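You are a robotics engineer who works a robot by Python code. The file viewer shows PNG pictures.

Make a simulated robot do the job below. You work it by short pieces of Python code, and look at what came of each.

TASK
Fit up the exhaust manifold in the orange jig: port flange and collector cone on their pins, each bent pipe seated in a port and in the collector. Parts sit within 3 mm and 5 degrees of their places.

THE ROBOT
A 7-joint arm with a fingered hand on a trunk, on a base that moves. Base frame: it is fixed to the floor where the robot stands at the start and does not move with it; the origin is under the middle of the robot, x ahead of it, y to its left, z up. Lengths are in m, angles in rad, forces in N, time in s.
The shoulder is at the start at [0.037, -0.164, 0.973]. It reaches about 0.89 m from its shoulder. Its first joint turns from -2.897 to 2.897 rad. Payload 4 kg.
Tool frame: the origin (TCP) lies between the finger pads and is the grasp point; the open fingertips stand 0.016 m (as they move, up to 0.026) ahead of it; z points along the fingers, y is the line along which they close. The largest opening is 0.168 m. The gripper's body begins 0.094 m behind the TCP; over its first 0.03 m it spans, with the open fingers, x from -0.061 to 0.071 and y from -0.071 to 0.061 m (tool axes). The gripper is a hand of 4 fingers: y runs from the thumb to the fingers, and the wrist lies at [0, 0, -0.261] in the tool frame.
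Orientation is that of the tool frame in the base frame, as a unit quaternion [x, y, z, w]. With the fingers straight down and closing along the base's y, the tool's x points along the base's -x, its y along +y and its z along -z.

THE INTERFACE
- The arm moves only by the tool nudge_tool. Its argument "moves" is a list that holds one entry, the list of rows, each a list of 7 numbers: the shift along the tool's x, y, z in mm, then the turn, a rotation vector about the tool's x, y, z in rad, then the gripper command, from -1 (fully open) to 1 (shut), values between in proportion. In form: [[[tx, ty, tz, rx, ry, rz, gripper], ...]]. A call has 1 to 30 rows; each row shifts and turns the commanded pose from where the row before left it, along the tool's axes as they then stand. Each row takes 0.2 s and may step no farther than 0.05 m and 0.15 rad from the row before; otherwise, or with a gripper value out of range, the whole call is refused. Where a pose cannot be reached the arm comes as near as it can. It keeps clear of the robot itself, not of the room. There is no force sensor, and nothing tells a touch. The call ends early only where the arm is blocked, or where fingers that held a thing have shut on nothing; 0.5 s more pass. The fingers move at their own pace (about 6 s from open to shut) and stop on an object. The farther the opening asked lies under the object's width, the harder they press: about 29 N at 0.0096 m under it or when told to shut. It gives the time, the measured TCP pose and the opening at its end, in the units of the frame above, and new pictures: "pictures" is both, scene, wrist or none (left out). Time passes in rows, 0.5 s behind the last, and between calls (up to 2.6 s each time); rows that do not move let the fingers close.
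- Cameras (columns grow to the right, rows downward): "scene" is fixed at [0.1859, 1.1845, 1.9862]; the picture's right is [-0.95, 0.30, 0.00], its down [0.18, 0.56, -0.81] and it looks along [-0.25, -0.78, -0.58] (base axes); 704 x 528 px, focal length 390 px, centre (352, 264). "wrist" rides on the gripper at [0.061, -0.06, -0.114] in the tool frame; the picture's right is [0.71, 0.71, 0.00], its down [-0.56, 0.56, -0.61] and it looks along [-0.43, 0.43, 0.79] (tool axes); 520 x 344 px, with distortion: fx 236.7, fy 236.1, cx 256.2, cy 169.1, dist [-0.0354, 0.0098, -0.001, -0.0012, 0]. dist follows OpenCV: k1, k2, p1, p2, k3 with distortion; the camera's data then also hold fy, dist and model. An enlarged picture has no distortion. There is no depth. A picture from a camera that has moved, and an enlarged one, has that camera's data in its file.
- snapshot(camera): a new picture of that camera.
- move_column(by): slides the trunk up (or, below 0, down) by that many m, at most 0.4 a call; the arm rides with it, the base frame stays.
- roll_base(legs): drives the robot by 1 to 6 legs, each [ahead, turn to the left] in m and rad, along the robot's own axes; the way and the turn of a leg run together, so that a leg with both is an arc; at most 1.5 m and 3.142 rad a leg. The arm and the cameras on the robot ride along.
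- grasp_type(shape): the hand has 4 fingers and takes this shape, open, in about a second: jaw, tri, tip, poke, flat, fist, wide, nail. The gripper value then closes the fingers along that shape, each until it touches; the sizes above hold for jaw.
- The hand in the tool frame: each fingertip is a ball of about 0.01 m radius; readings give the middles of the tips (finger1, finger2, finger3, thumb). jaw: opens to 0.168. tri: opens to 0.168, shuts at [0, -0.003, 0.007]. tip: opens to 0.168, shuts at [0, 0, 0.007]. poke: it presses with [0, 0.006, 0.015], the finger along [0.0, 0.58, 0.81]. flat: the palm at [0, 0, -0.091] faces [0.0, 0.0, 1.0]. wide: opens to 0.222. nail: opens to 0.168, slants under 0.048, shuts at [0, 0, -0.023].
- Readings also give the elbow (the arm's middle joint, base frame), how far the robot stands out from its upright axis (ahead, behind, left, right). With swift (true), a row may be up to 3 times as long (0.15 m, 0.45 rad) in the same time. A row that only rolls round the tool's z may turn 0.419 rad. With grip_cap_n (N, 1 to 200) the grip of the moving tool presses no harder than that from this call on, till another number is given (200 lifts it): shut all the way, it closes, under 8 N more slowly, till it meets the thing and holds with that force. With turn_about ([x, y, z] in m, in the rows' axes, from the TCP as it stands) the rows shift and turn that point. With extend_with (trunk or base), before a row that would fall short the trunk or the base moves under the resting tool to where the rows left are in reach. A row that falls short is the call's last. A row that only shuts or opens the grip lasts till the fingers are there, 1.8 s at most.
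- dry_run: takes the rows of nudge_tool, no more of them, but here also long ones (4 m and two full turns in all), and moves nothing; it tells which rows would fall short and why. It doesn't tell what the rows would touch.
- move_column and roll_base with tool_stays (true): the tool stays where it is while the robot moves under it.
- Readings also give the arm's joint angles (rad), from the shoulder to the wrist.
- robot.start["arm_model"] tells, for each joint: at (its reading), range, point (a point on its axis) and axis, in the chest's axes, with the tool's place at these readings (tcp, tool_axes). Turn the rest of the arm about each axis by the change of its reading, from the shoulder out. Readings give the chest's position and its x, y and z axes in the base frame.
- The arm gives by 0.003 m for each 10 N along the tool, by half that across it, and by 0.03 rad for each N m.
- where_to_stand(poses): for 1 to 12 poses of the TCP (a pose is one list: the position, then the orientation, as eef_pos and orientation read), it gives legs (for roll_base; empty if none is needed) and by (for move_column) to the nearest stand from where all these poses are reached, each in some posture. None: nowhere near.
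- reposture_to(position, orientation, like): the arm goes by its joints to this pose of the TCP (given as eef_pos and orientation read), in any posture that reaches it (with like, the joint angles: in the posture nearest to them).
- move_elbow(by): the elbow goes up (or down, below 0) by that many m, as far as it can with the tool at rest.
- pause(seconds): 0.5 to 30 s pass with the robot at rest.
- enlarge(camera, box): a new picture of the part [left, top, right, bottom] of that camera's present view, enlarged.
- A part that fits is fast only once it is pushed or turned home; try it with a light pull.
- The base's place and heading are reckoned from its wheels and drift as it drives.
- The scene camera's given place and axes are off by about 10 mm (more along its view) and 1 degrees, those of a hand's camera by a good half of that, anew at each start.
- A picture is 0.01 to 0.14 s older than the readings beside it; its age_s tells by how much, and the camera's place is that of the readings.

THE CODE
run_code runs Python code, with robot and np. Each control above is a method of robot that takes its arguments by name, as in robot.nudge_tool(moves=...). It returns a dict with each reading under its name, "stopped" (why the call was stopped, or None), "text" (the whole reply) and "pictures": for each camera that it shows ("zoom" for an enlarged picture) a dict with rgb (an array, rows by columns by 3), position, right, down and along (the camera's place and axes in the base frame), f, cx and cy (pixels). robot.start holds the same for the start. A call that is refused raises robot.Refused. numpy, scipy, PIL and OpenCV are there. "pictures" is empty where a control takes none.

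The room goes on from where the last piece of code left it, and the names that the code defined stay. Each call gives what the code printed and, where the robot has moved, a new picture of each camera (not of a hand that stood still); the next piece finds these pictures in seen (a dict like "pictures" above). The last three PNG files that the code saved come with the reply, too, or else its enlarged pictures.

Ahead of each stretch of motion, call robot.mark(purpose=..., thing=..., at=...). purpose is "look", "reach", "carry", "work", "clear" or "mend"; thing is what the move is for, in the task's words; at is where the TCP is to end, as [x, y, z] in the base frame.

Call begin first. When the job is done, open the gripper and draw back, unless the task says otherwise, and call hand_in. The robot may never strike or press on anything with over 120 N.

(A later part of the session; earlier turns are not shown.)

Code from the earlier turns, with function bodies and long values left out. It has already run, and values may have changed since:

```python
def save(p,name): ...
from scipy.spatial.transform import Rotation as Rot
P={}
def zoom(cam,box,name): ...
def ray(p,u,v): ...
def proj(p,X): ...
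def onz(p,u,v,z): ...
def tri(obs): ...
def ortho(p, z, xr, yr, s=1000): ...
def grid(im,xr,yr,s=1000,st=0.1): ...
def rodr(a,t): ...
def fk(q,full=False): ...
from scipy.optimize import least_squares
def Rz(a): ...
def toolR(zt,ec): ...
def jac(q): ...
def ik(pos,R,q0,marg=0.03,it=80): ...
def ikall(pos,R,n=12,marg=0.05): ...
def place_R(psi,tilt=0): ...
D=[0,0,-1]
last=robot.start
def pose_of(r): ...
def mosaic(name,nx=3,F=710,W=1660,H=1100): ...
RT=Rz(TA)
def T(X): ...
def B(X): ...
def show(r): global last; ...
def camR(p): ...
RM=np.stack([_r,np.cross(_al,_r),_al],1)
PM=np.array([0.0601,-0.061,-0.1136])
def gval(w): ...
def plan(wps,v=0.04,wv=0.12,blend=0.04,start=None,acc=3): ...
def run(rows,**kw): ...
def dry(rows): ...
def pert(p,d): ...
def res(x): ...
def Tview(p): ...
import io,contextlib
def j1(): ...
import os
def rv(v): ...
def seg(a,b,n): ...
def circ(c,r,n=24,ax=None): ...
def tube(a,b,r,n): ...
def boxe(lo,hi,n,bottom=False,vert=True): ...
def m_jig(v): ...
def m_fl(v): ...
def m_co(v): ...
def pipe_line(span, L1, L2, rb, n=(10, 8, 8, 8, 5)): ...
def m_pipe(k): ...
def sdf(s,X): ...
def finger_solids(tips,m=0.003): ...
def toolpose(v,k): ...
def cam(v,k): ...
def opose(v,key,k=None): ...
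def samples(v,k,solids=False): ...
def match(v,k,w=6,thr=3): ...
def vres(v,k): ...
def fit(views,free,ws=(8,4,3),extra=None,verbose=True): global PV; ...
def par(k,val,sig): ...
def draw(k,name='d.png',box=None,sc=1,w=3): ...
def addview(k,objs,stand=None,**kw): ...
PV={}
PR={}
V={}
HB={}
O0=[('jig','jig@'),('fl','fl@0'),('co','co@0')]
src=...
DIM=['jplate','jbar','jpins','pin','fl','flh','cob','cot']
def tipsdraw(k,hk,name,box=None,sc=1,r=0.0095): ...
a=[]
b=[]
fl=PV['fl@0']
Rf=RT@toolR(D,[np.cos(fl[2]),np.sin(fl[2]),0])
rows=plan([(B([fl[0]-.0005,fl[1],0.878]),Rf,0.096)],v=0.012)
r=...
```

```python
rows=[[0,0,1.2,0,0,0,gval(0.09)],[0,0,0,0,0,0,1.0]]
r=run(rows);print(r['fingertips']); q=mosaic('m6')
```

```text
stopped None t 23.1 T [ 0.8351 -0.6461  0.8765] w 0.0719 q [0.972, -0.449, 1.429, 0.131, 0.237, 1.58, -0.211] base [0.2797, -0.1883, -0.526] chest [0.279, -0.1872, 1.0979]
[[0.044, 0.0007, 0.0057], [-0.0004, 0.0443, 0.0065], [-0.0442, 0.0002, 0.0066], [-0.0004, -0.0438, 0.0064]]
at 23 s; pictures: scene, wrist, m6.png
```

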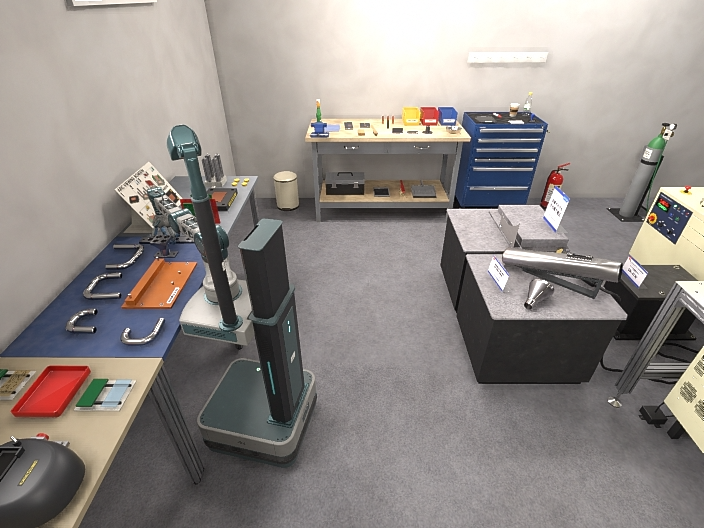

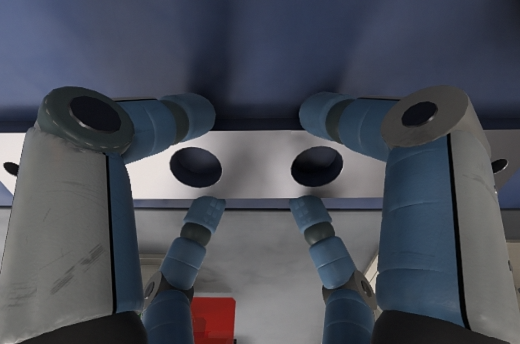

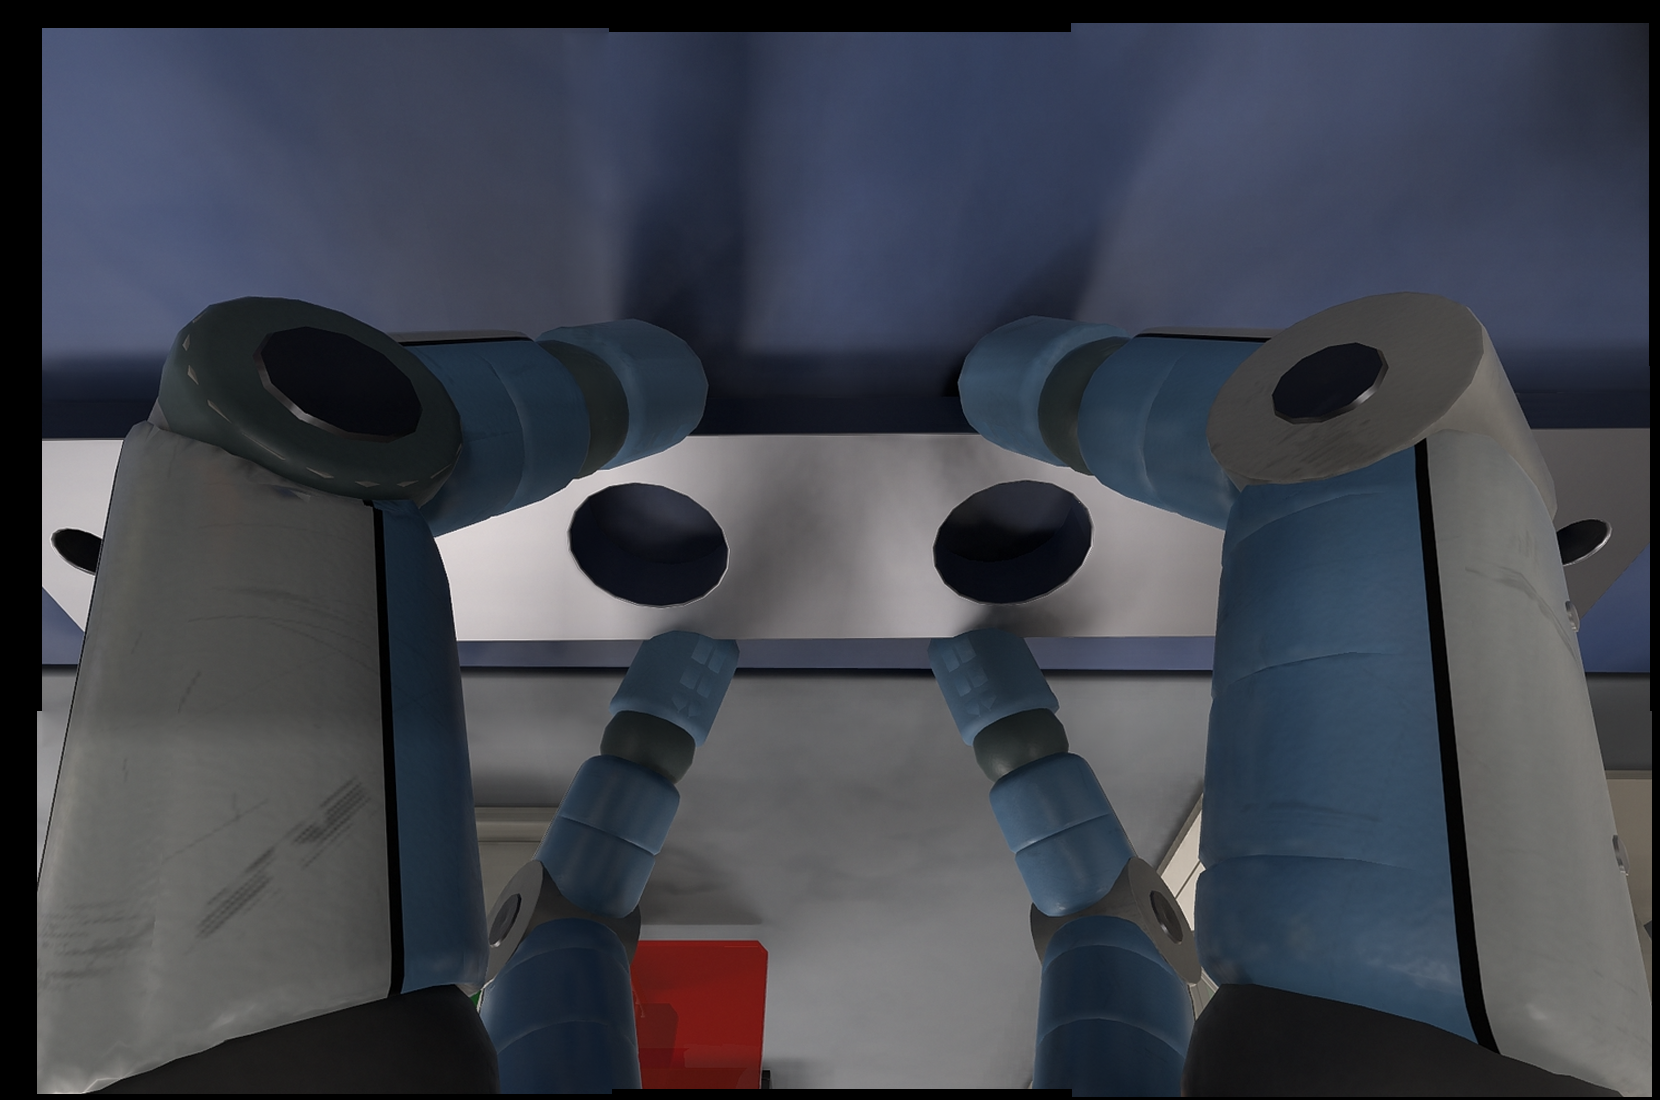

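```python
zoom('wrist',[175,175,262,233],'z1');zoom('wrist',[150,85,237,143],'z2');p=zoom('scene',[140,220,184,253],'z3')
```

```text
at 23 s; pictures: z1.png, z2.png, z3.png
```

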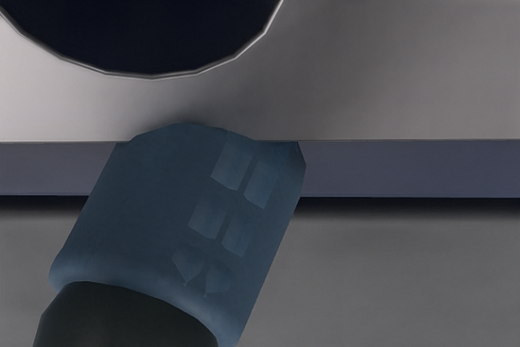

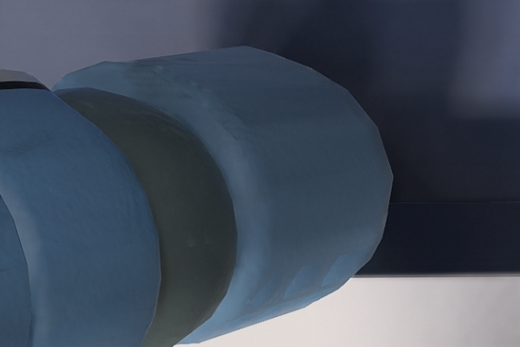

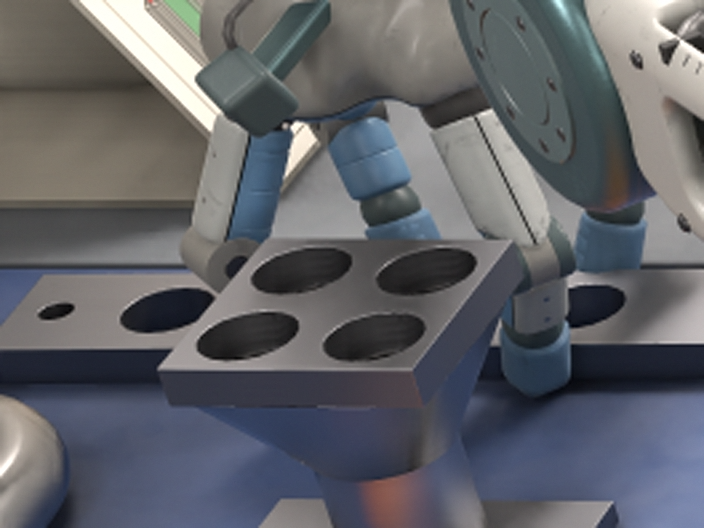

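```python
robot.mark(purpose='carry',thing='port flange',at=B([0.7875,-0.2566,0.915]).tolist())
p0,R0=pose_of(last)
rows=plan([(B([0.834,-0.645,0.89]),None,None),(B([0.828,-0.636,0.925]),None,None)],v=0.01,blend=0.008)
r=dry(rows)
if 'every row' in r['text']:
    r=run(rows);print(r['fingertips']); q=mosaic('m7')
```

```text
8 rows: every row is in reach
fingertips at the last pose, as now bent (base frame): [[0.636, -0.834, 0.92], [0.619, -0.894, 0.92], [0.559, -0.877, 0.92], [0.577, -0.817, 0.92]]
stopped None t 25.8 T [ 0.8265 -0.636   0.926 ] w 0.0715 q [1.072, -0.581, 1.239, 0.318, 0.253, 1.583, -0.195] base [0.2797, -0.1883, -0.526] chest [0.2776, -0.1882, 1.0973]
[[0.044, 0.0007, 0.0057], [-0.0004, 0.0443, 0.0065], [-0.0442, 0.0002, 0.0066], [-0.0004, -0.0438, 0.0064]]
at 26 s; pictures: scene, wrist, m7.png
```

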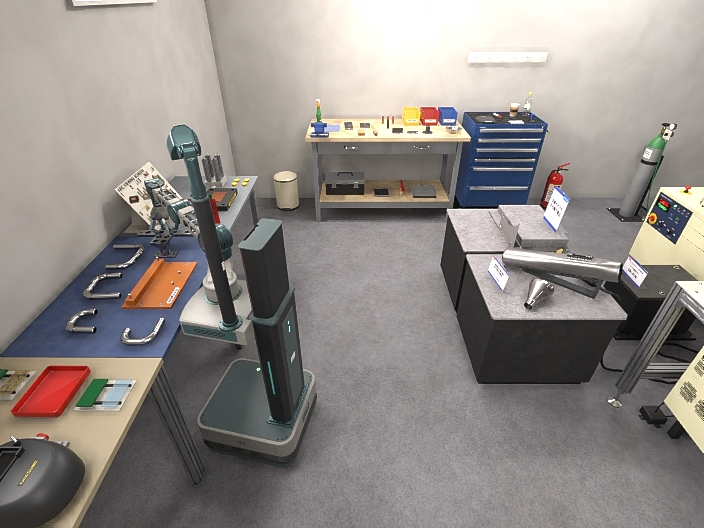

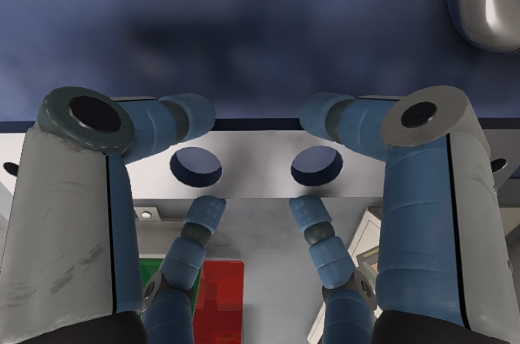

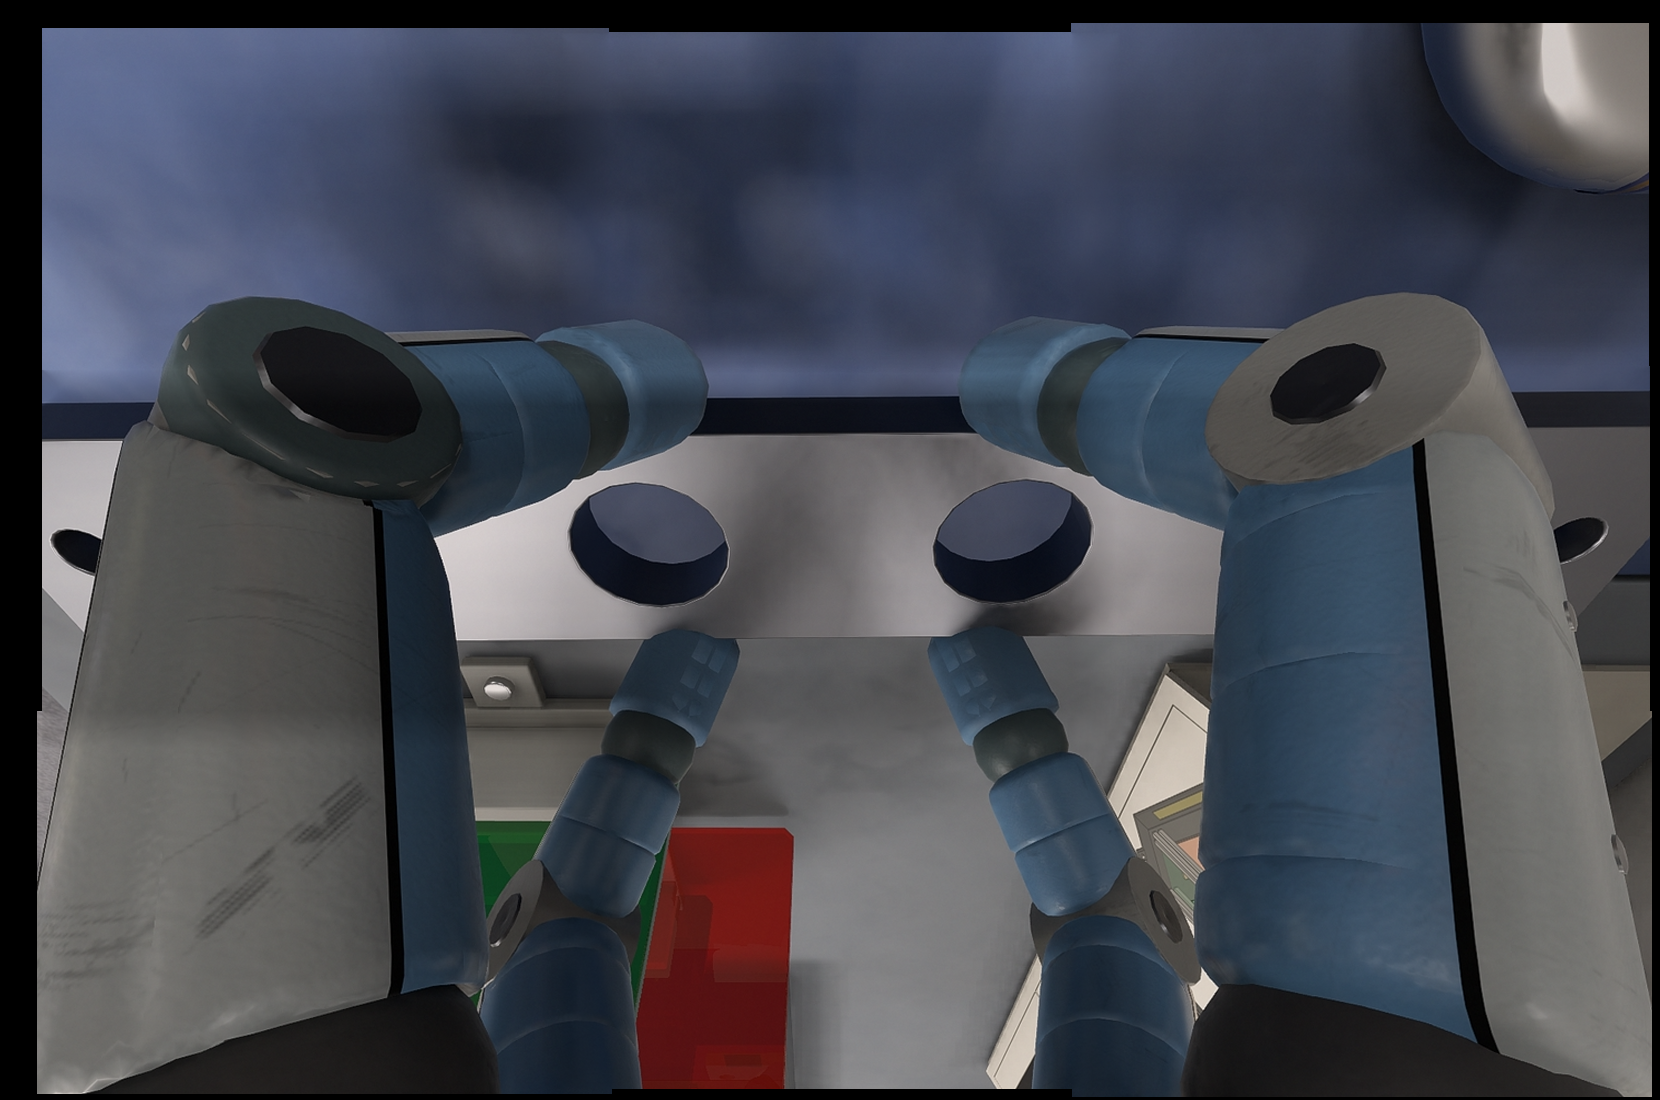

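```python
def Rdown(a): return RT@toolR(D,[np.cos(a),np.sin(a),0])
def go(wps,name=None,**kw):
    rows=plan([(B(p),R,w) for p,R,w in wps],**kw)
    with contextlib.redirect_stdout(io.StringIO()): r=dry(rows)
    if 'every row' not in r['text']: print('NOT RUN',r['text']);return None
    print(len(rows),'rows');r=run(rows);print(r['fingertips'])
    if name: mosaic(name)
    return r
jg=PV['jig@'];a=np.pi+jg[2]
r=go([([0.818,-0.62,1.005],None,None),([0.80,-0.45,1.01],Rdown(a-0.8),None),([jg[0],jg[1]-0.01,1.0],Rdown(a),None),([jg[0],jg[1],0.952],Rdown(a),None)],'m8',v=0.024,wv=0.11,blend=0.03)
```

```text
23 rows
stopped None t 31.7 T [ 0.785  -0.2575  0.9509] w 0.0715 q [1.885, -2.087, 0.752, 1.129, -0.014, 1.258, -0.794] base [0.2797, -0.1883, -0.526] chest [0.278, -0.1878, 1.0974]
[[0.044, 0.0007, 0.0057], [-0.0004, 0.0443, 0.0065], [-0.0442, 0.0002, 0.0066], [-0.0004, -0.0438, 0.0064]]
at 32 s; pictures: scene, wrist, m8.png
```

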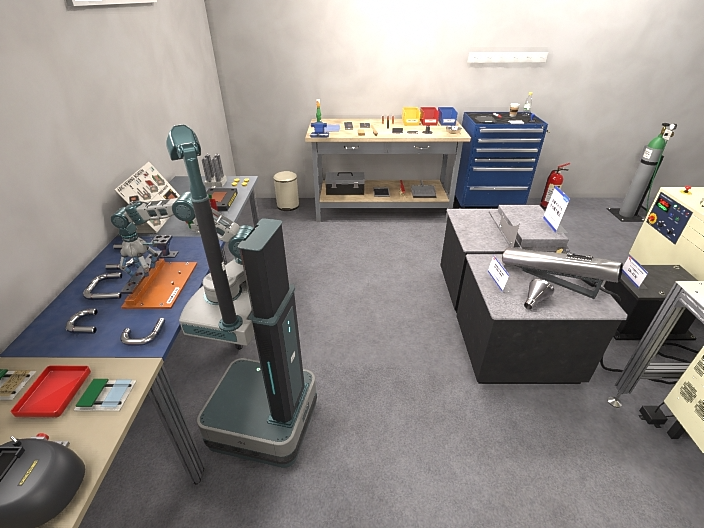

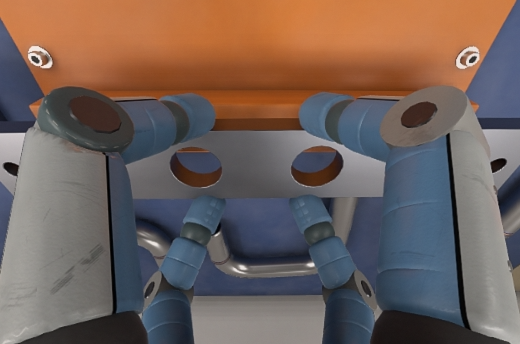

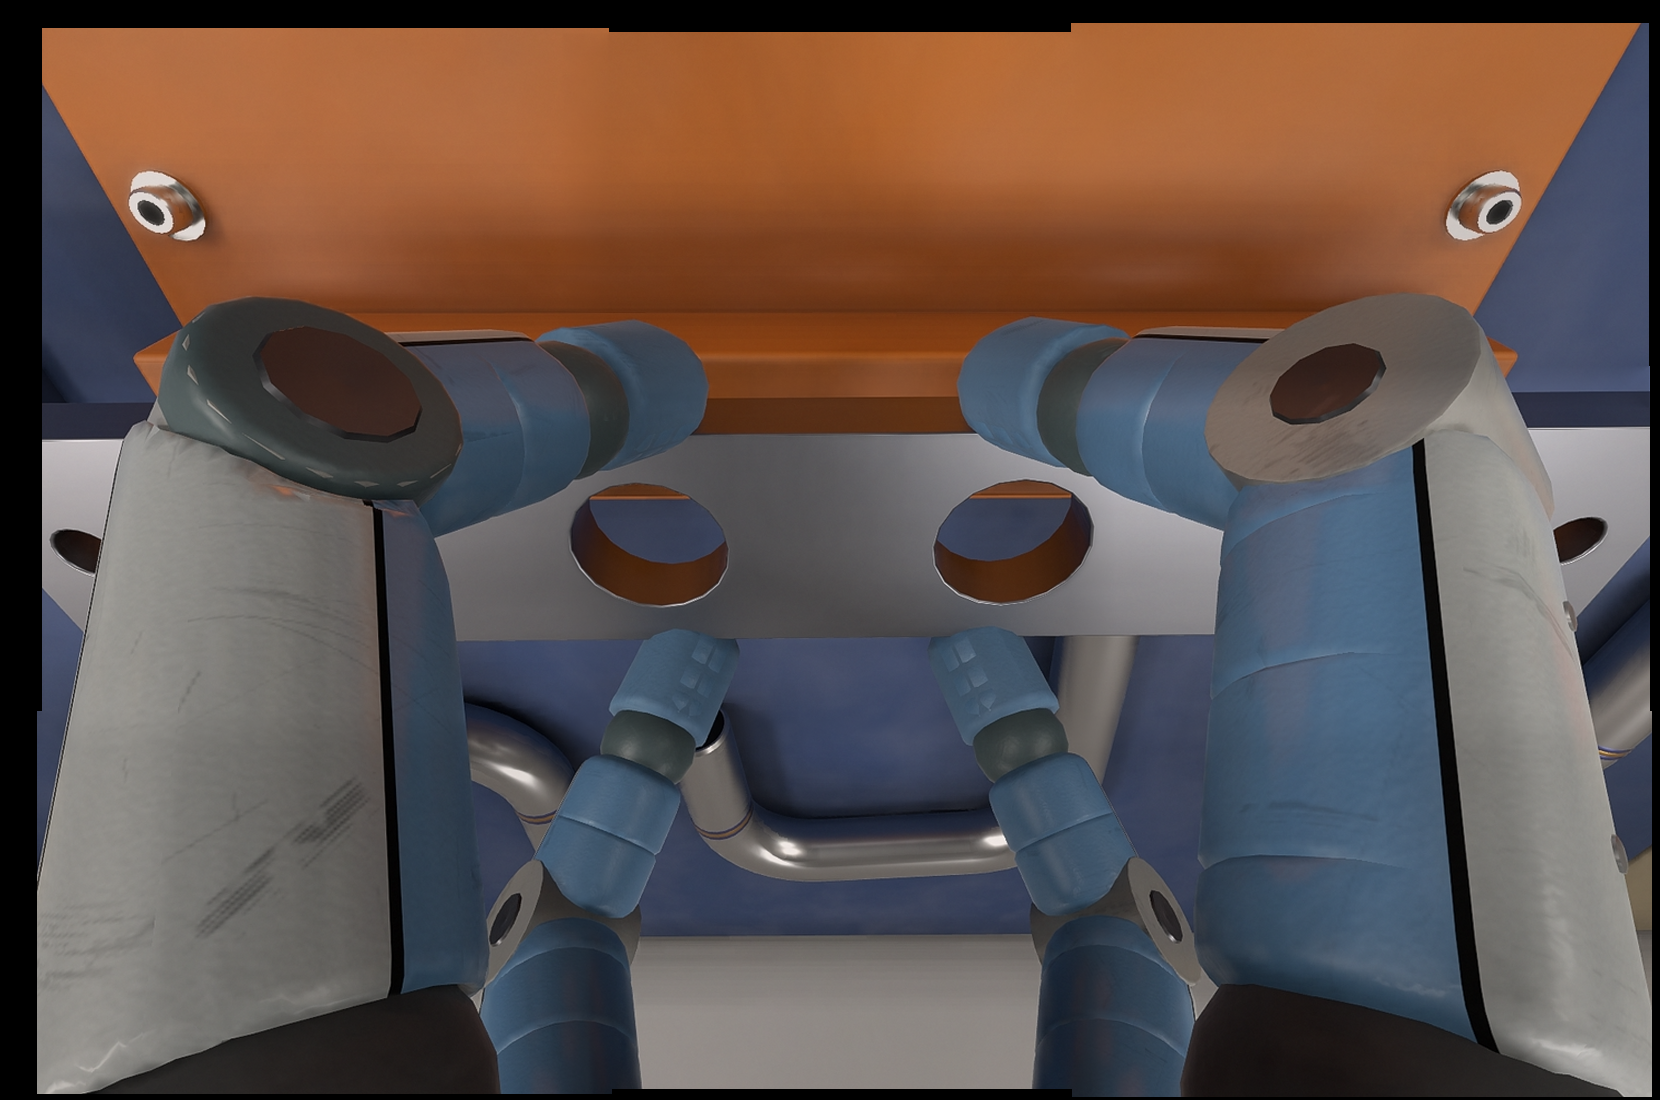

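```python
def camtool():
    d=PV['mount'];Rc=rv(d[3:])@RM;return dict(position=PM+d[:3],right=Rc[:,0],down=Rc[:,1],along=Rc[:,2],f=710,cx=830,cy=550)
for uv in [[(247,358),(487,946),(1423,356),(1188,945)],[(257,360),(489,941),(1414,359),(1185,939)],[(338,383),(505,918),(1328,383),(1167,915)]]:
    o=least_squares(lambda x:(proj(camtool(),[[x[0],-x[1],x[2]],[-x[1],-x[0],x[2]],[x[1],-x[0],x[2]],[x[0],x[1],x[2]]])-uv).ravel(),[.012,.08,-.05]);print(o.x,o.cost)
src=src.replace("""    return E,S
def m_fl""","""    b=v['bolt']
    for x in b[:2]:
        for y in(-b[2],b[2]):E+=[circ([x,y,th+.001],b[3],16),circ([x,y,th+b[5]],b[4],12)];S.append(('c',[x,y,th],[x,y,th+.004],.0058))
    E+=[seg([-bw,-bl,th],[-bw,bl,th],16)]
    return E,S
def m_fl""").replace("R=camR(p)@RM.T;p['_tp']=(RT.T@(p['position']-R@PM),RT.T@R)","x2,R2=pose_of(p['read']);R=Rot.from_matrix(np.array([camR(p)@RM.T,R2])).mean().as_matrix();p['_tp']=(RT.T@(p['position']-R@PM+x2)/2,RT.T@R)")
exec(src)
for k in P:P[k].pop('_tp',None)
par('bolt',[-.130,-.045,.156,.0095,.0055,.008],.002)
zoom('scene',[110,240,206,312],'s8');os.remove('s8.png')
def hand_key(key,k,okey):
    x,R=toolpose(PV,k);xo,Ro=opose(PV,okey);HB[key]=R.T@Ro;par(key,[*(R.T@(xo-x)),0,0,0],[.005]*3+[.05]*3)
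addview('m5',O0,'A');addview('m6',O0,'A');hand_key('h_fl8','m6','fl@0')
O8=[('jig','jig@'),('co','co@0'),('fl','h_fl8')]
addview('m8',O8,'A');addview('s8',O8,hand='m8')
draw('m8','d1.png',[0,100,1660,700]);draw('s8','d2.png',sc=1.6)
```

```text
[ 0.0104  0.0778 -0.0539] 49.41029919803546
[ 0.0102  0.0773 -0.0533] 41.91909215815454
[ 0.0108  0.0721 -0.0509] 66.77742615296077
at 32 s; pictures: d1.png, d2.png
```

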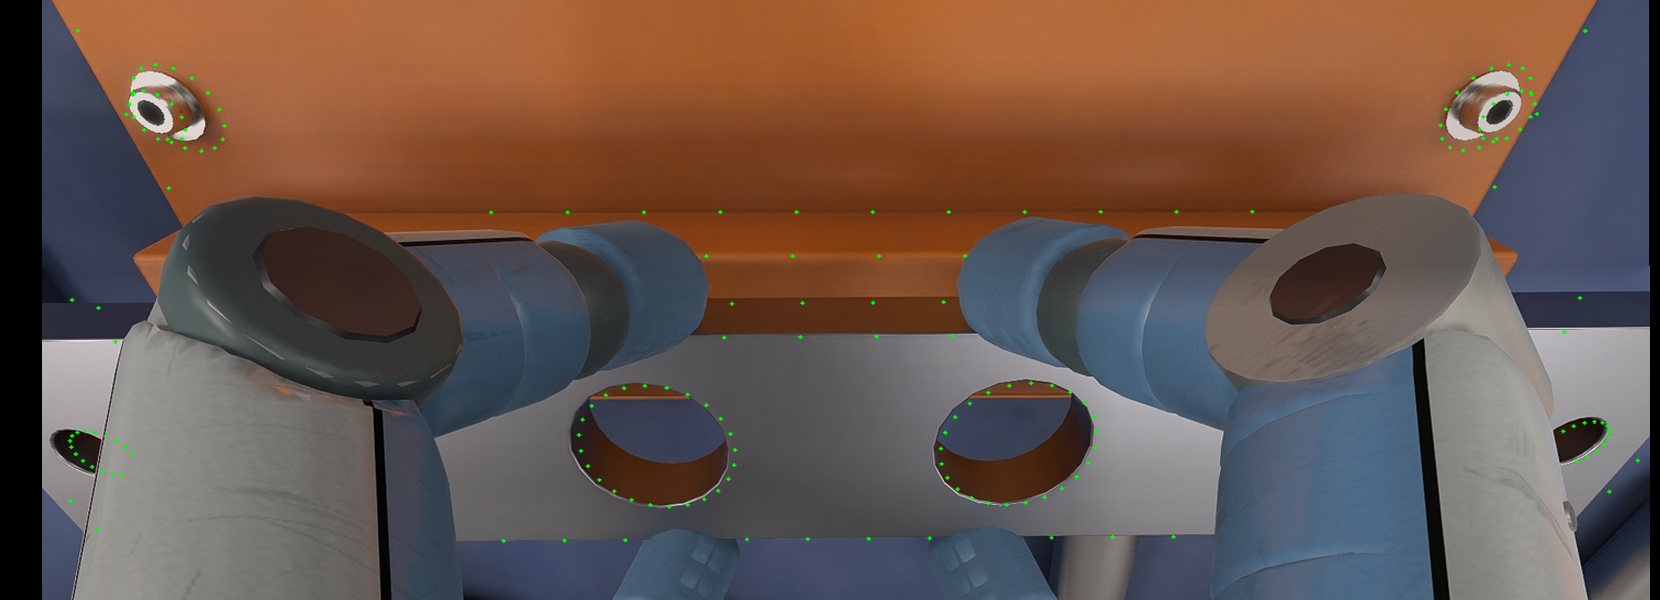

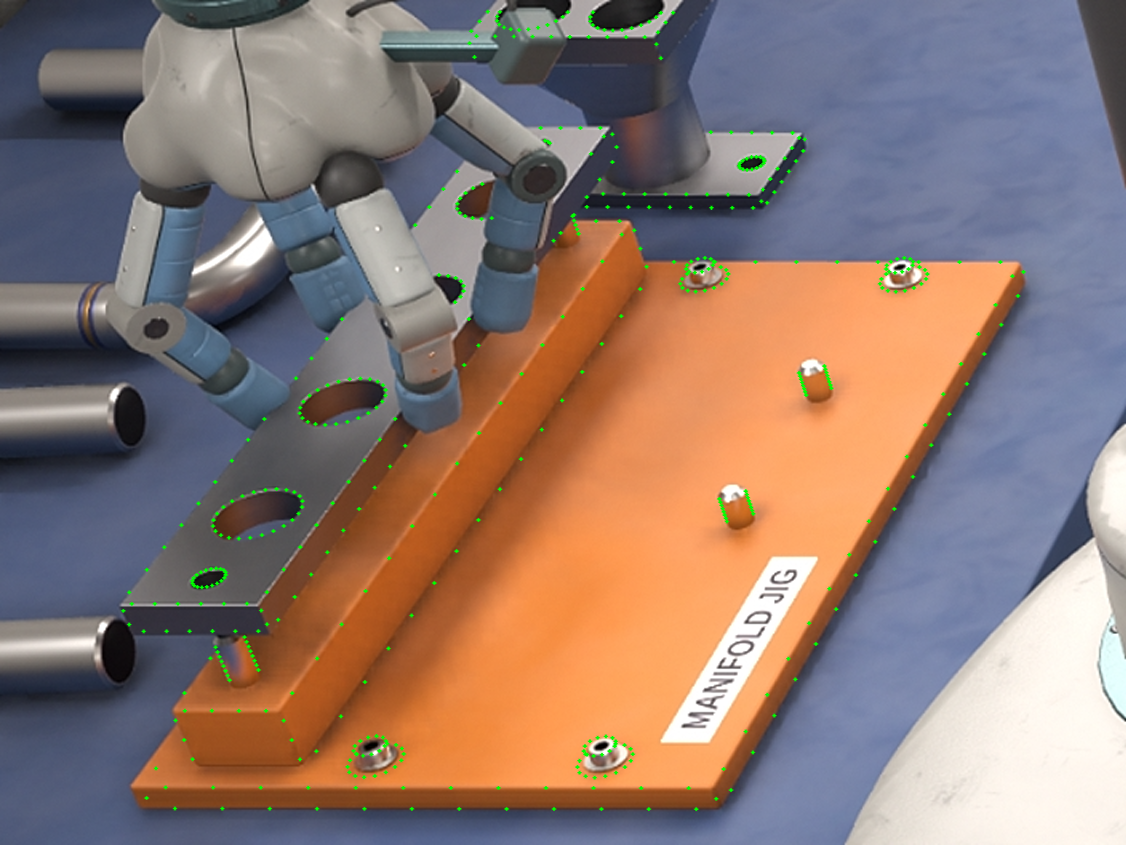

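```python
KN=[[0.01,0.03,0.044,0.057,0.094],[0.052,0.065,0.0721,0.0773,0.0778],[-.044,-.048,-.0509,-.0533,-.0539]]
src+='''
def finger_solids(tips,m=0.0):
    S=[]
    for t in tips:
        t=np.array(t);rr=np.hypot(t[0],t[1]);u=np.array([t[0],t[1],0])/rr
        k=u*np.interp(rr,KN[0],KN[1])+[0,0,np.interp(rr,KN[0],KN[2])];b=u*.043+[0,0,-.105]
        S+=[('c',b,k,.0125+m),('c',k,t,.011+m),('c',k,k,.0145+m)]
    return S
'''
src=src.replace("[x1,hy,th],[12,16,1],True)","[x1,hy,th],[24,16,1],True)").replace("[w,l,h],[6,24,2],True)","[w,l,h],[6,40,2],True)")
exec(src)
par('bolt',[-.130,-.045,.156,.0075,.0048,.007],.002)
DIM=['jplate','jbar','jpins','pin','fl','flh','cob','cot','bolt']
par('fl',[.025,.1582,.0135],[.002,.002,.002])
fit(['m8','s8'],['h_fl8','bolt'],ws=(12,8,5),verbose=False)
fit(['m5','m6'],['n_m5','n_m6'],ws=(10,6),verbose=False)
WV=['m2','m3','m4','m5','m8']
fit(WV+['s_jig','s_fl','s8'],['scene','mount','fs','z0','jig@','fl@0','co@0','h_fl8']+['n_'+k for k in WV]+DIM,ws=(5,4,3,2,2))
def rel(key,k,ref='jig@'):
    x,R=opose(PV,key,k);xj,Rj=opose(PV,ref);return Rj.T@(x-xj),Rj.T@R
x,R=rel('h_fl8','m8');print(x*1000,Rot.from_matrix(R).as_euler('xyz'),[(x+R@[0,s*.1433,0])*1000 for s in(-1,1)])
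draw('m8','d1.png',[0,100,1660,700]);draw('s8','d2.png',[50,50,450,520],sc=2)
```

```text
{'m2': (380, 0.23), 'm3': (286, 0.2), 'm4': (107, 0.23), 'm5': (93, 0.24), 'm8': (148, 0.29), 's_jig': (732, 0.24), 's_fl': (595, 0.2), 's8': (541, 0.3)}
scene [-0.0052 -0.0076 -0.0059 -0.0152  0.001   0.0088] sd*1000 [5.8 5.4 4.2 1.  1.1 3. ]
mount [-0.0001  0.0005  0.005  -0.0065 -0.0066  0.0035] sd*1000 [0.7 0.7 1.8 1.4 1.6 2.8]
fs [ 0.0002 -0.0009] sd*1000 [2.8 2.2]
z0 [0.8641] sd*1000 [1.9]
jig@ [ 0.7875 -0.2581  0.0015] sd*1000 [0.9 0.7 2.7]
fl@0 [ 0.8344 -0.6458  1.5897] sd*1000 [0.6 0.7 3.2]
co@0 [ 0.8022 -0.5099  1.5611] sd*1000 [0.5 0.6 4.1]
h_fl8 [-0.0003 -0.0007  0.0127  0.0058  0.0034 -0.003 ] sd*1000 [0.7 0.6 1.8 1.6 5.6 3. ]
n_m2 [ 0.     -0.0001  0.0001 -0.0003 -0.     -0.    ] sd*1000 [0.4 0.4 0.4 1.3 1.4 1.2]
n_m3 [ 0.     -0.0002  0.0001 -0.0004 -0.0003 -0.0002] sd*1000 [0.3 0.3 0.3 1.4 1.2 1.1]
n_m4 [ 0.      0.0002 -0.      0.      0.0001  0.0003] sd*1000 [0.3 0.3 0.3 1.5 1.3 1.2]
n_m5 [-0.0001 -0.0001  0.0002 -0.     -0.0001 -0.0001] sd*1000 [0.3 0.3 0.3 1.5 1.3 1.3]
n_m8 [ 0.0001  0.0001 -0.0003 -0.0001  0.0001  0.    ] sd*1000 [0.4 0.4 0.3 1.2 1.4 1.2]
jplate [-0.1751  0.0351  0.1697  0.0108] sd*1000 [0.5 4.  0.4 0.3]
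jbar [0.0198 0.1593 0.038 ] sd*1000 [0.2 0.5 0.3]
jpins [ 0.1429 -0.1254 -0.0301  0.042 ] sd*1000 [0.4 0.4 0.3 0.2]
pin [0.0049 0.061  0.028 ] sd*1000 [0.1 0.  0. ]
fl [0.0247 0.1579 0.0136] sd*1000 [0.1 0.4 0.2]
flh [ 0.1432  0.0055  0.0699  0.015  -0.    ] sd*1000 [0.4 0.1 0.2 0.1 0.2]
cob [0.0251 0.0551 0.0073 0.042  0.0052] sd*1000 [0.3 0.3 0.2 0.3 0.2]
cot [0.04   0.0975 0.014  0.02   0.0146 0.022 ] sd*1000 [0.2 0.3 3.  0.1 0.1 3. ]
bolt [-0.1299 -0.045   0.1557  0.0071  0.0032  0.0076] sd*1000 [0.4 0.3 0.4 0.2 0.3 0.4]
[-1.6653  0.4941 73.1361] [ 0.0029  0.006  -3.1364] [array([ -2.404 , 143.7916,  72.7188]), array([  -0.9265, -142.8034,   73.5534])]
at 32 s; pictures: d1.png, d2.png
```

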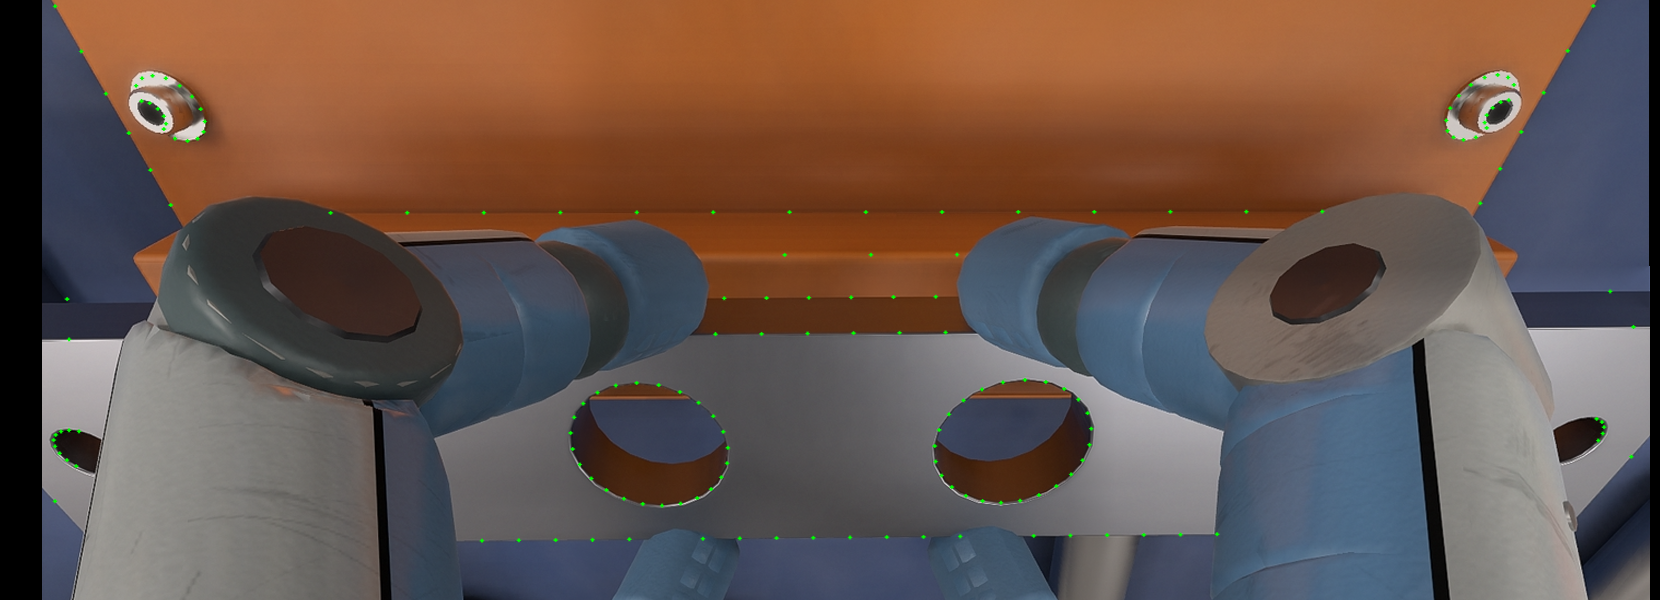

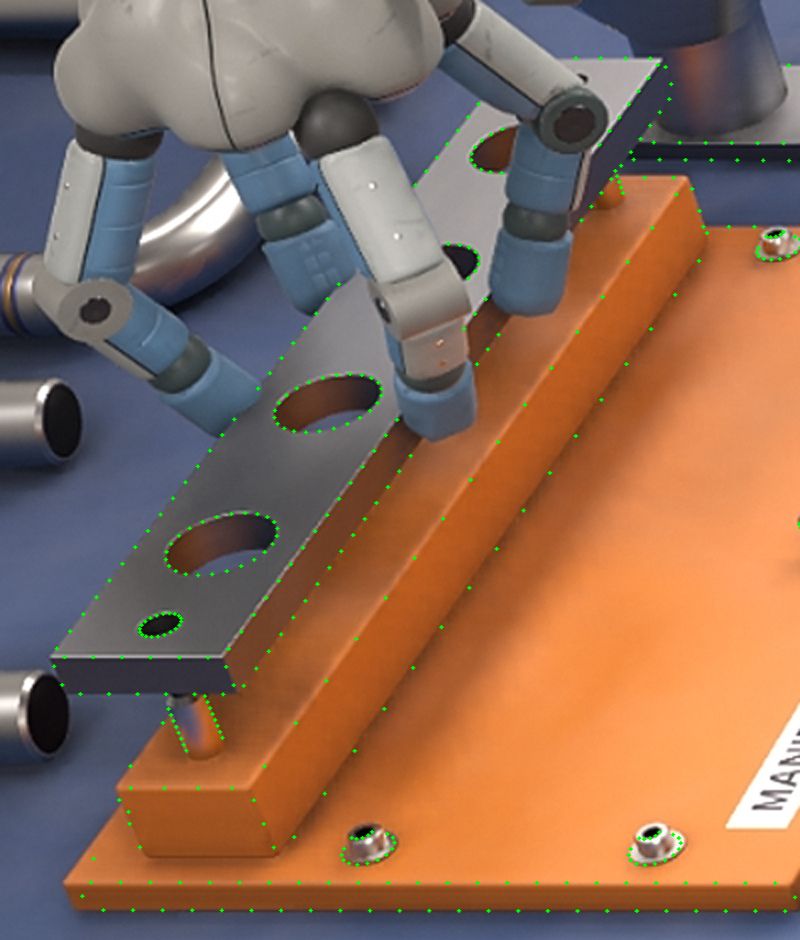

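```python
def tool_for(key,xrel,Rrel,ref='jig@'):
    xj,Rj=opose(PV,ref);a=PV[key];Ro=Rj@Rrel;R=Ro@(HB[key]@rv(a[3:])).T
    return xj+Rj@np.array(xrel)-R@a[:3],RT@R
def fitted(k):
    x,R=toolpose(PV,k);return B(x),RT@R
def look(n,objs,stand,box,hk=None,prev=None,ws=(6,4,3,2),extra=[],keep=False):
    k='m%d'%n;s='s%d'%n
    if k not in P:mosaic(k)
    if not keep and os.path.exists(k+'.png'):os.remove(k+'.png')
    zoom('scene',box,s);os.remove(s+'.png')
    fr=['n_'+k]+list(extra)
    if hk:
        m,key=hk;HB[key]=HB[prev];par(key,PV[prev],[.002]*3+[.02]*3);objs=objs+[hk];fr.append(key)
    addview(k,objs,stand);addview(s,objs,hand=k)
    fit([k,s],fr,ws=ws)
x,R=tool_for('h_fl8',[0,0,0.0625],Rz(np.pi))
r=go([(x,R,None)],start=fitted('m8'),v=0.008)
OJ=[('jig','jig@'),('co','co@0')]
look(9,OJ,'A',[110,240,206,312],('fl','h_fl9'),'h_fl8')
x,R=rel('h_fl9','m9');print(x*1000,Rot.from_matrix(R).as_euler('xyz'),[(x+R@[0,s*.1433,0])*1000 for s in(-1,1)])
draw('s9','d2.png',[50,50,450,520],sc=2)
```

```text
4 rows
stopped None t 33.1 T [ 0.789  -0.2587  0.9424] w 0.0716 q [1.868, -2.07, 0.773, 1.126, -0.016, 1.253, -0.792] base [0.2797, -0.1883, -0.526] chest [0.2796, -0.187, 1.0983]
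[[0.044, 0.0007, 0.0057], [-0.0004, 0.0443, 0.0065], [-0.0442, 0.0002, 0.0066], [-0.0004, -0.0438, 0.0064]]
{'m9': (144, 0.38), 's9': (543, 0.32)}
n_m9 [-0.0006  0.0004 -0.0007  0.0006  0.0001  0.0001] sd*1000 [0.1 0.2 0.1 0.9 1.4 0.9]
h_fl9 [-0.0002 -0.0007  0.0127  0.0058  0.0031 -0.003 ] sd*1000 [0.1 0.1 0.1 1.  5.2 1. ]
[ 0.4072 -0.3171 63.9387] [ 0.0013 -0.0065 -3.1365] [array([ -0.3285, 142.9809,  63.7495]), array([   1.1429, -143.6151,   64.1279])]
at 33 s; pictures: scene, wrist, d2.png
```

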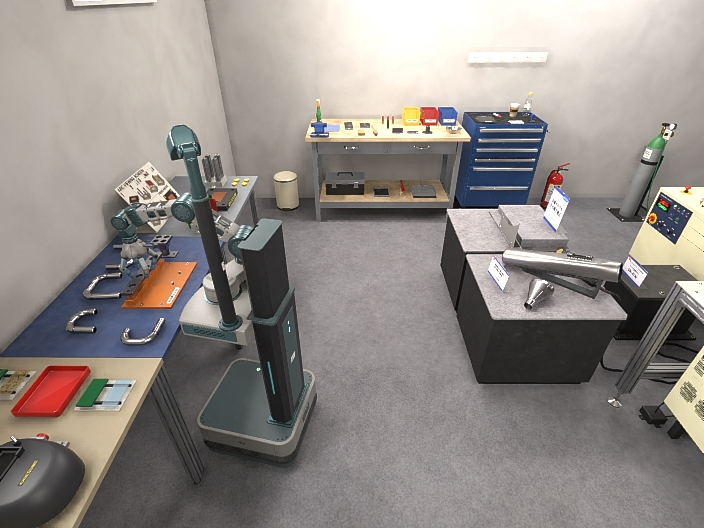

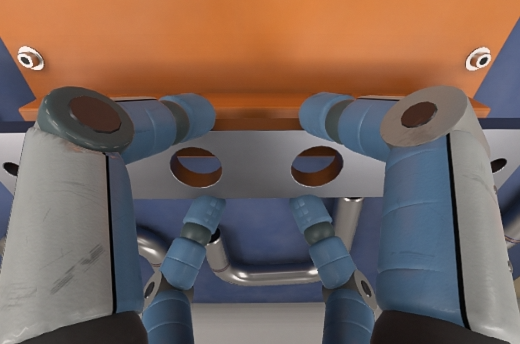

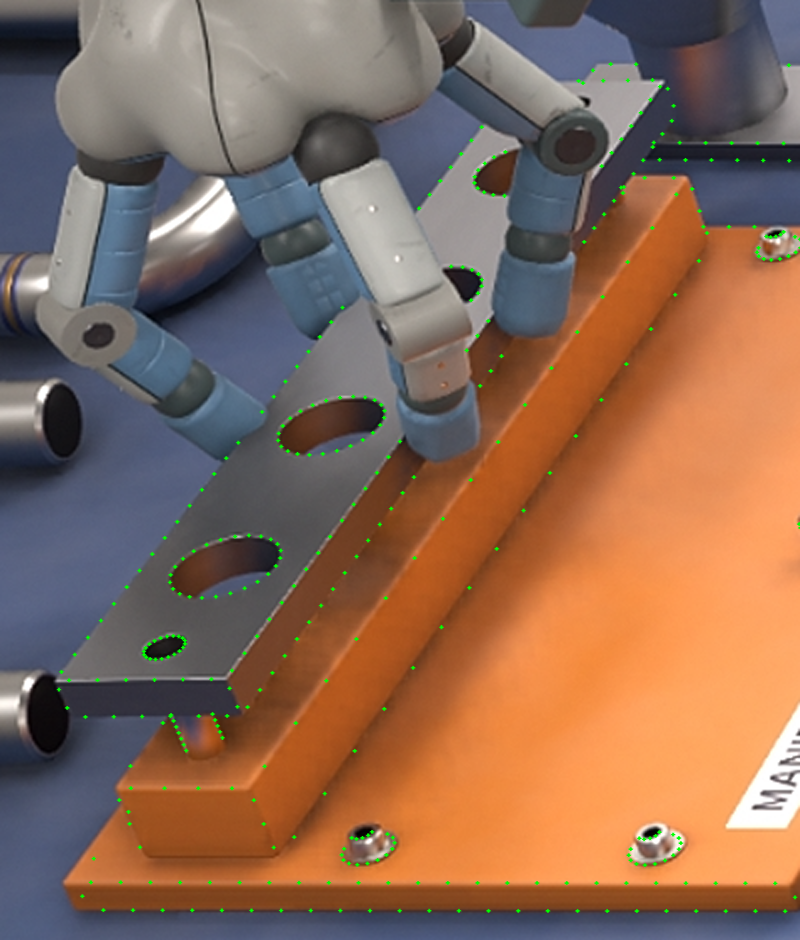

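```python
x,R=tool_for('h_fl9',[0,0,0.052],Rz(np.pi)@rv([0,-0.003,0]))
r=go([(x,R,None)],start=fitted('m9'),v=0.004)
look(10,OJ,'A',[110,240,206,312],('fl','h_fl10'),'h_fl9')
x,R=rel('h_fl10','m10');print(x*1000,Rot.from_matrix(R).as_euler('xyz'),[(x+R@[0,s*.1433,0])*1000 for s in(-1,1)])
draw('s10','d2.png',[50,50,450,520],sc=1.5)
```

```text
5 rows
stopped None t 34.6 T [ 0.7863 -0.2577  0.9294] w 0.0716 q [1.887, -2.087, 0.78, 1.154, -0.016, 1.21, -0.789] base [0.2797, -0.1883, -0.526] chest [0.2797, -0.1872, 1.0982]
[[0.044, 0.0007, 0.0057], [-0.0004, 0.0443, 0.0065], [-0.0442, 0.0002, 0.0066], [-0.0004, -0.0438, 0.0064]]
{'m10': (131, 0.44), 's10': (543, 0.27)}
n_m10 [ 0.0001  0.0002 -0.0003  0.0002 -0.0001 -0.    ] sd*1000 [0.1 0.2 0.1 1.  1.4 1. ]
h_fl10 [-0.0003 -0.0006  0.0127  0.006   0.0038 -0.0029] sd*1000 [0.1 0.1 0.1 1.1 5.1 1.1]
[-1.2789  0.1848 52.3336] [0.002  0.0023 3.1411] [array([ -1.2008, 143.4845,  52.0493]), array([  -1.357 , -143.1149,   52.6179])]
at 35 s; pictures: scene, wrist, d2.png
```

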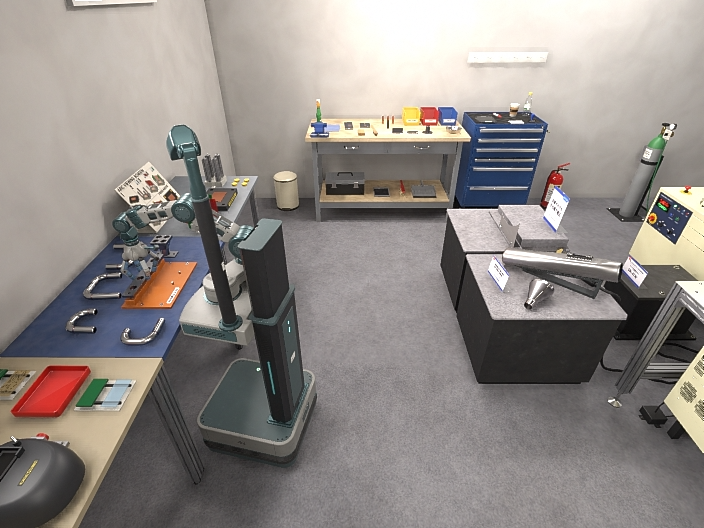

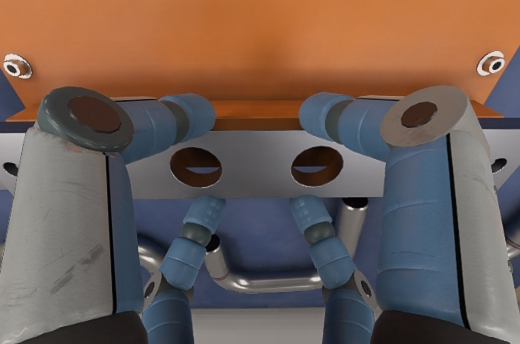

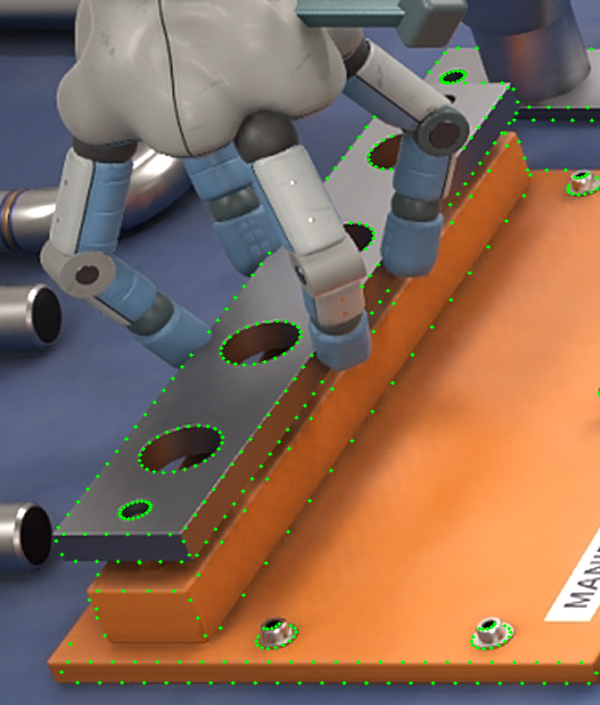

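```python
x,R=tool_for('h_fl10',[-0.0003,0,0.0368],Rz(np.pi))
r=go([(x,R,None)],start=fitted('m10'),v=0.005)
look(11,OJ,'A',[110,240,206,312],('fl','h_fl11'),'h_fl10')
x,R=rel('h_fl11','m11');print(x*1000,Rot.from_matrix(R).as_euler('xyz'),[(x+R@[0,s*.1433,0])*1000 for s in(-1,1)])
draw('s11','d2.png',[50,50,450,520],sc=1.5)
```

```text
6 rows
stopped None t 36.4 T [ 0.7839 -0.2573  0.9266] w 0.0608 q [1.888, -2.096, 0.78, 1.171, 0.007, 1.185, -0.836] base [0.2796, -0.1882, -0.526] chest [0.2759, -0.1862, 1.099]
[[0.0323, 0.0008, 0.0042], [-0.0001, 0.0097, -0.0053], [-0.0408, -0.0001, 0.0052], [0.0002, -0.0352, 0.0033]]
{'m11': (59, 0.88), 's11': (423, 0.32)}
n_m11 [-0.0001  0.0001 -0.0001  0.0003  0.      0.0002] sd*1000 [0.2 0.2 0.2 1.2 1.5 0.9]
h_fl11 [-0.0002 -0.0004  0.013   0.0121  0.0043 -0.0026] sd*1000 [ 0.3  0.3  0.2  2.  14.1  2. ]
[-3.228   0.9807 49.6925] [ 0.0166  0.0118 -3.1086] [array([ -7.9318, 144.1838,  47.3152]), array([   1.4757, -142.2223,   52.0698])]
at 36 s; pictures: scene, wrist, d2.png
```

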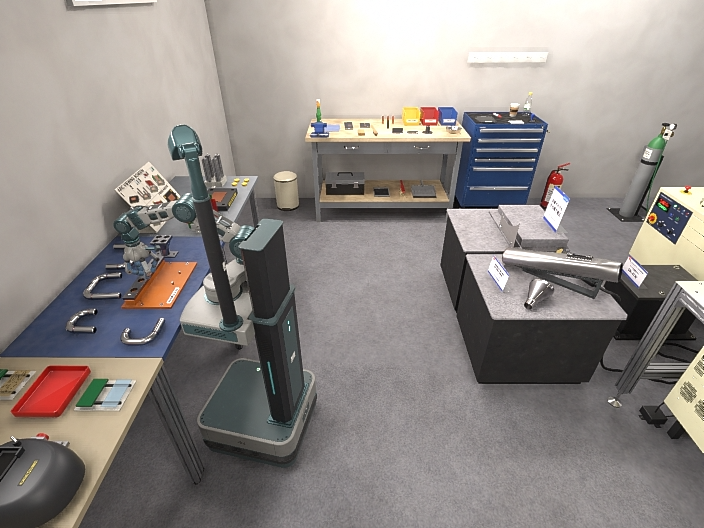

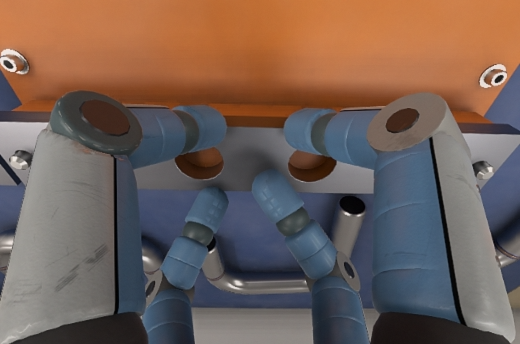

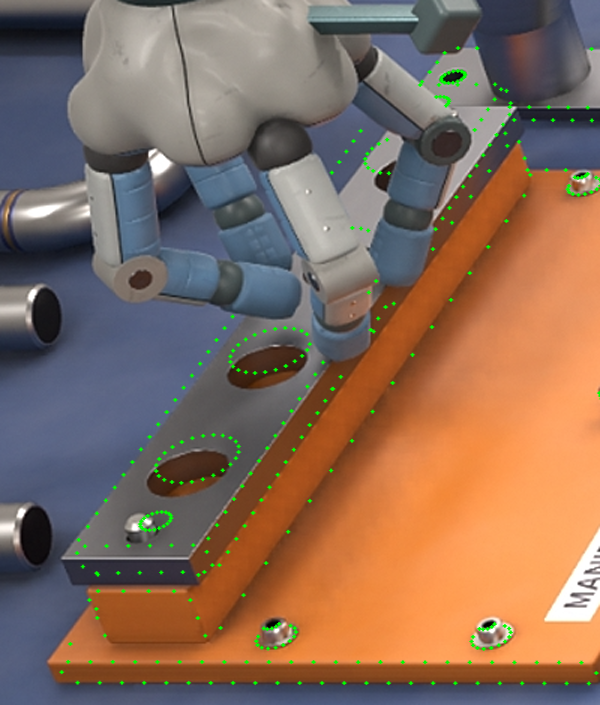

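```python
robot.mark(purpose='clear',thing='port flange',at=B([0.785,-0.257,0.975]).tolist())
rows=[[0,0,-8,0,0,0,gval(0.06)],[0,0,-14,0,0,0,gval(0.08)],[0,0,-18,0,0,0,gval(0.1)],[0,0,-14,0,0,0,gval(0.12)],[0,0,-7,0,0,0,gval(0.12)]]
r=run(rows);print(r['fingertips'])
mosaic('m12');zoom('scene',[110,240,206,312],'s12')
save(P['m11'],'d1.png')
```

```text
stopped None t 38.5 T [ 0.7881 -0.2572  0.9743] w 0.1203 q [1.815, -2.026, 0.7, 1.136, -0.021, 1.307, -0.771] base [0.2797, -0.1883, -0.526] chest [0.2784, -0.1868, 1.0985]
[[0.069, -0.0006, 0.007], [0.0003, 0.0682, 0.0072], [-0.0698, 0.0002, 0.0054], [0.0002, -0.0696, 0.0062]]
at 39 s; pictures: scene, wrist, m12.png, s12.png, d1.png
```

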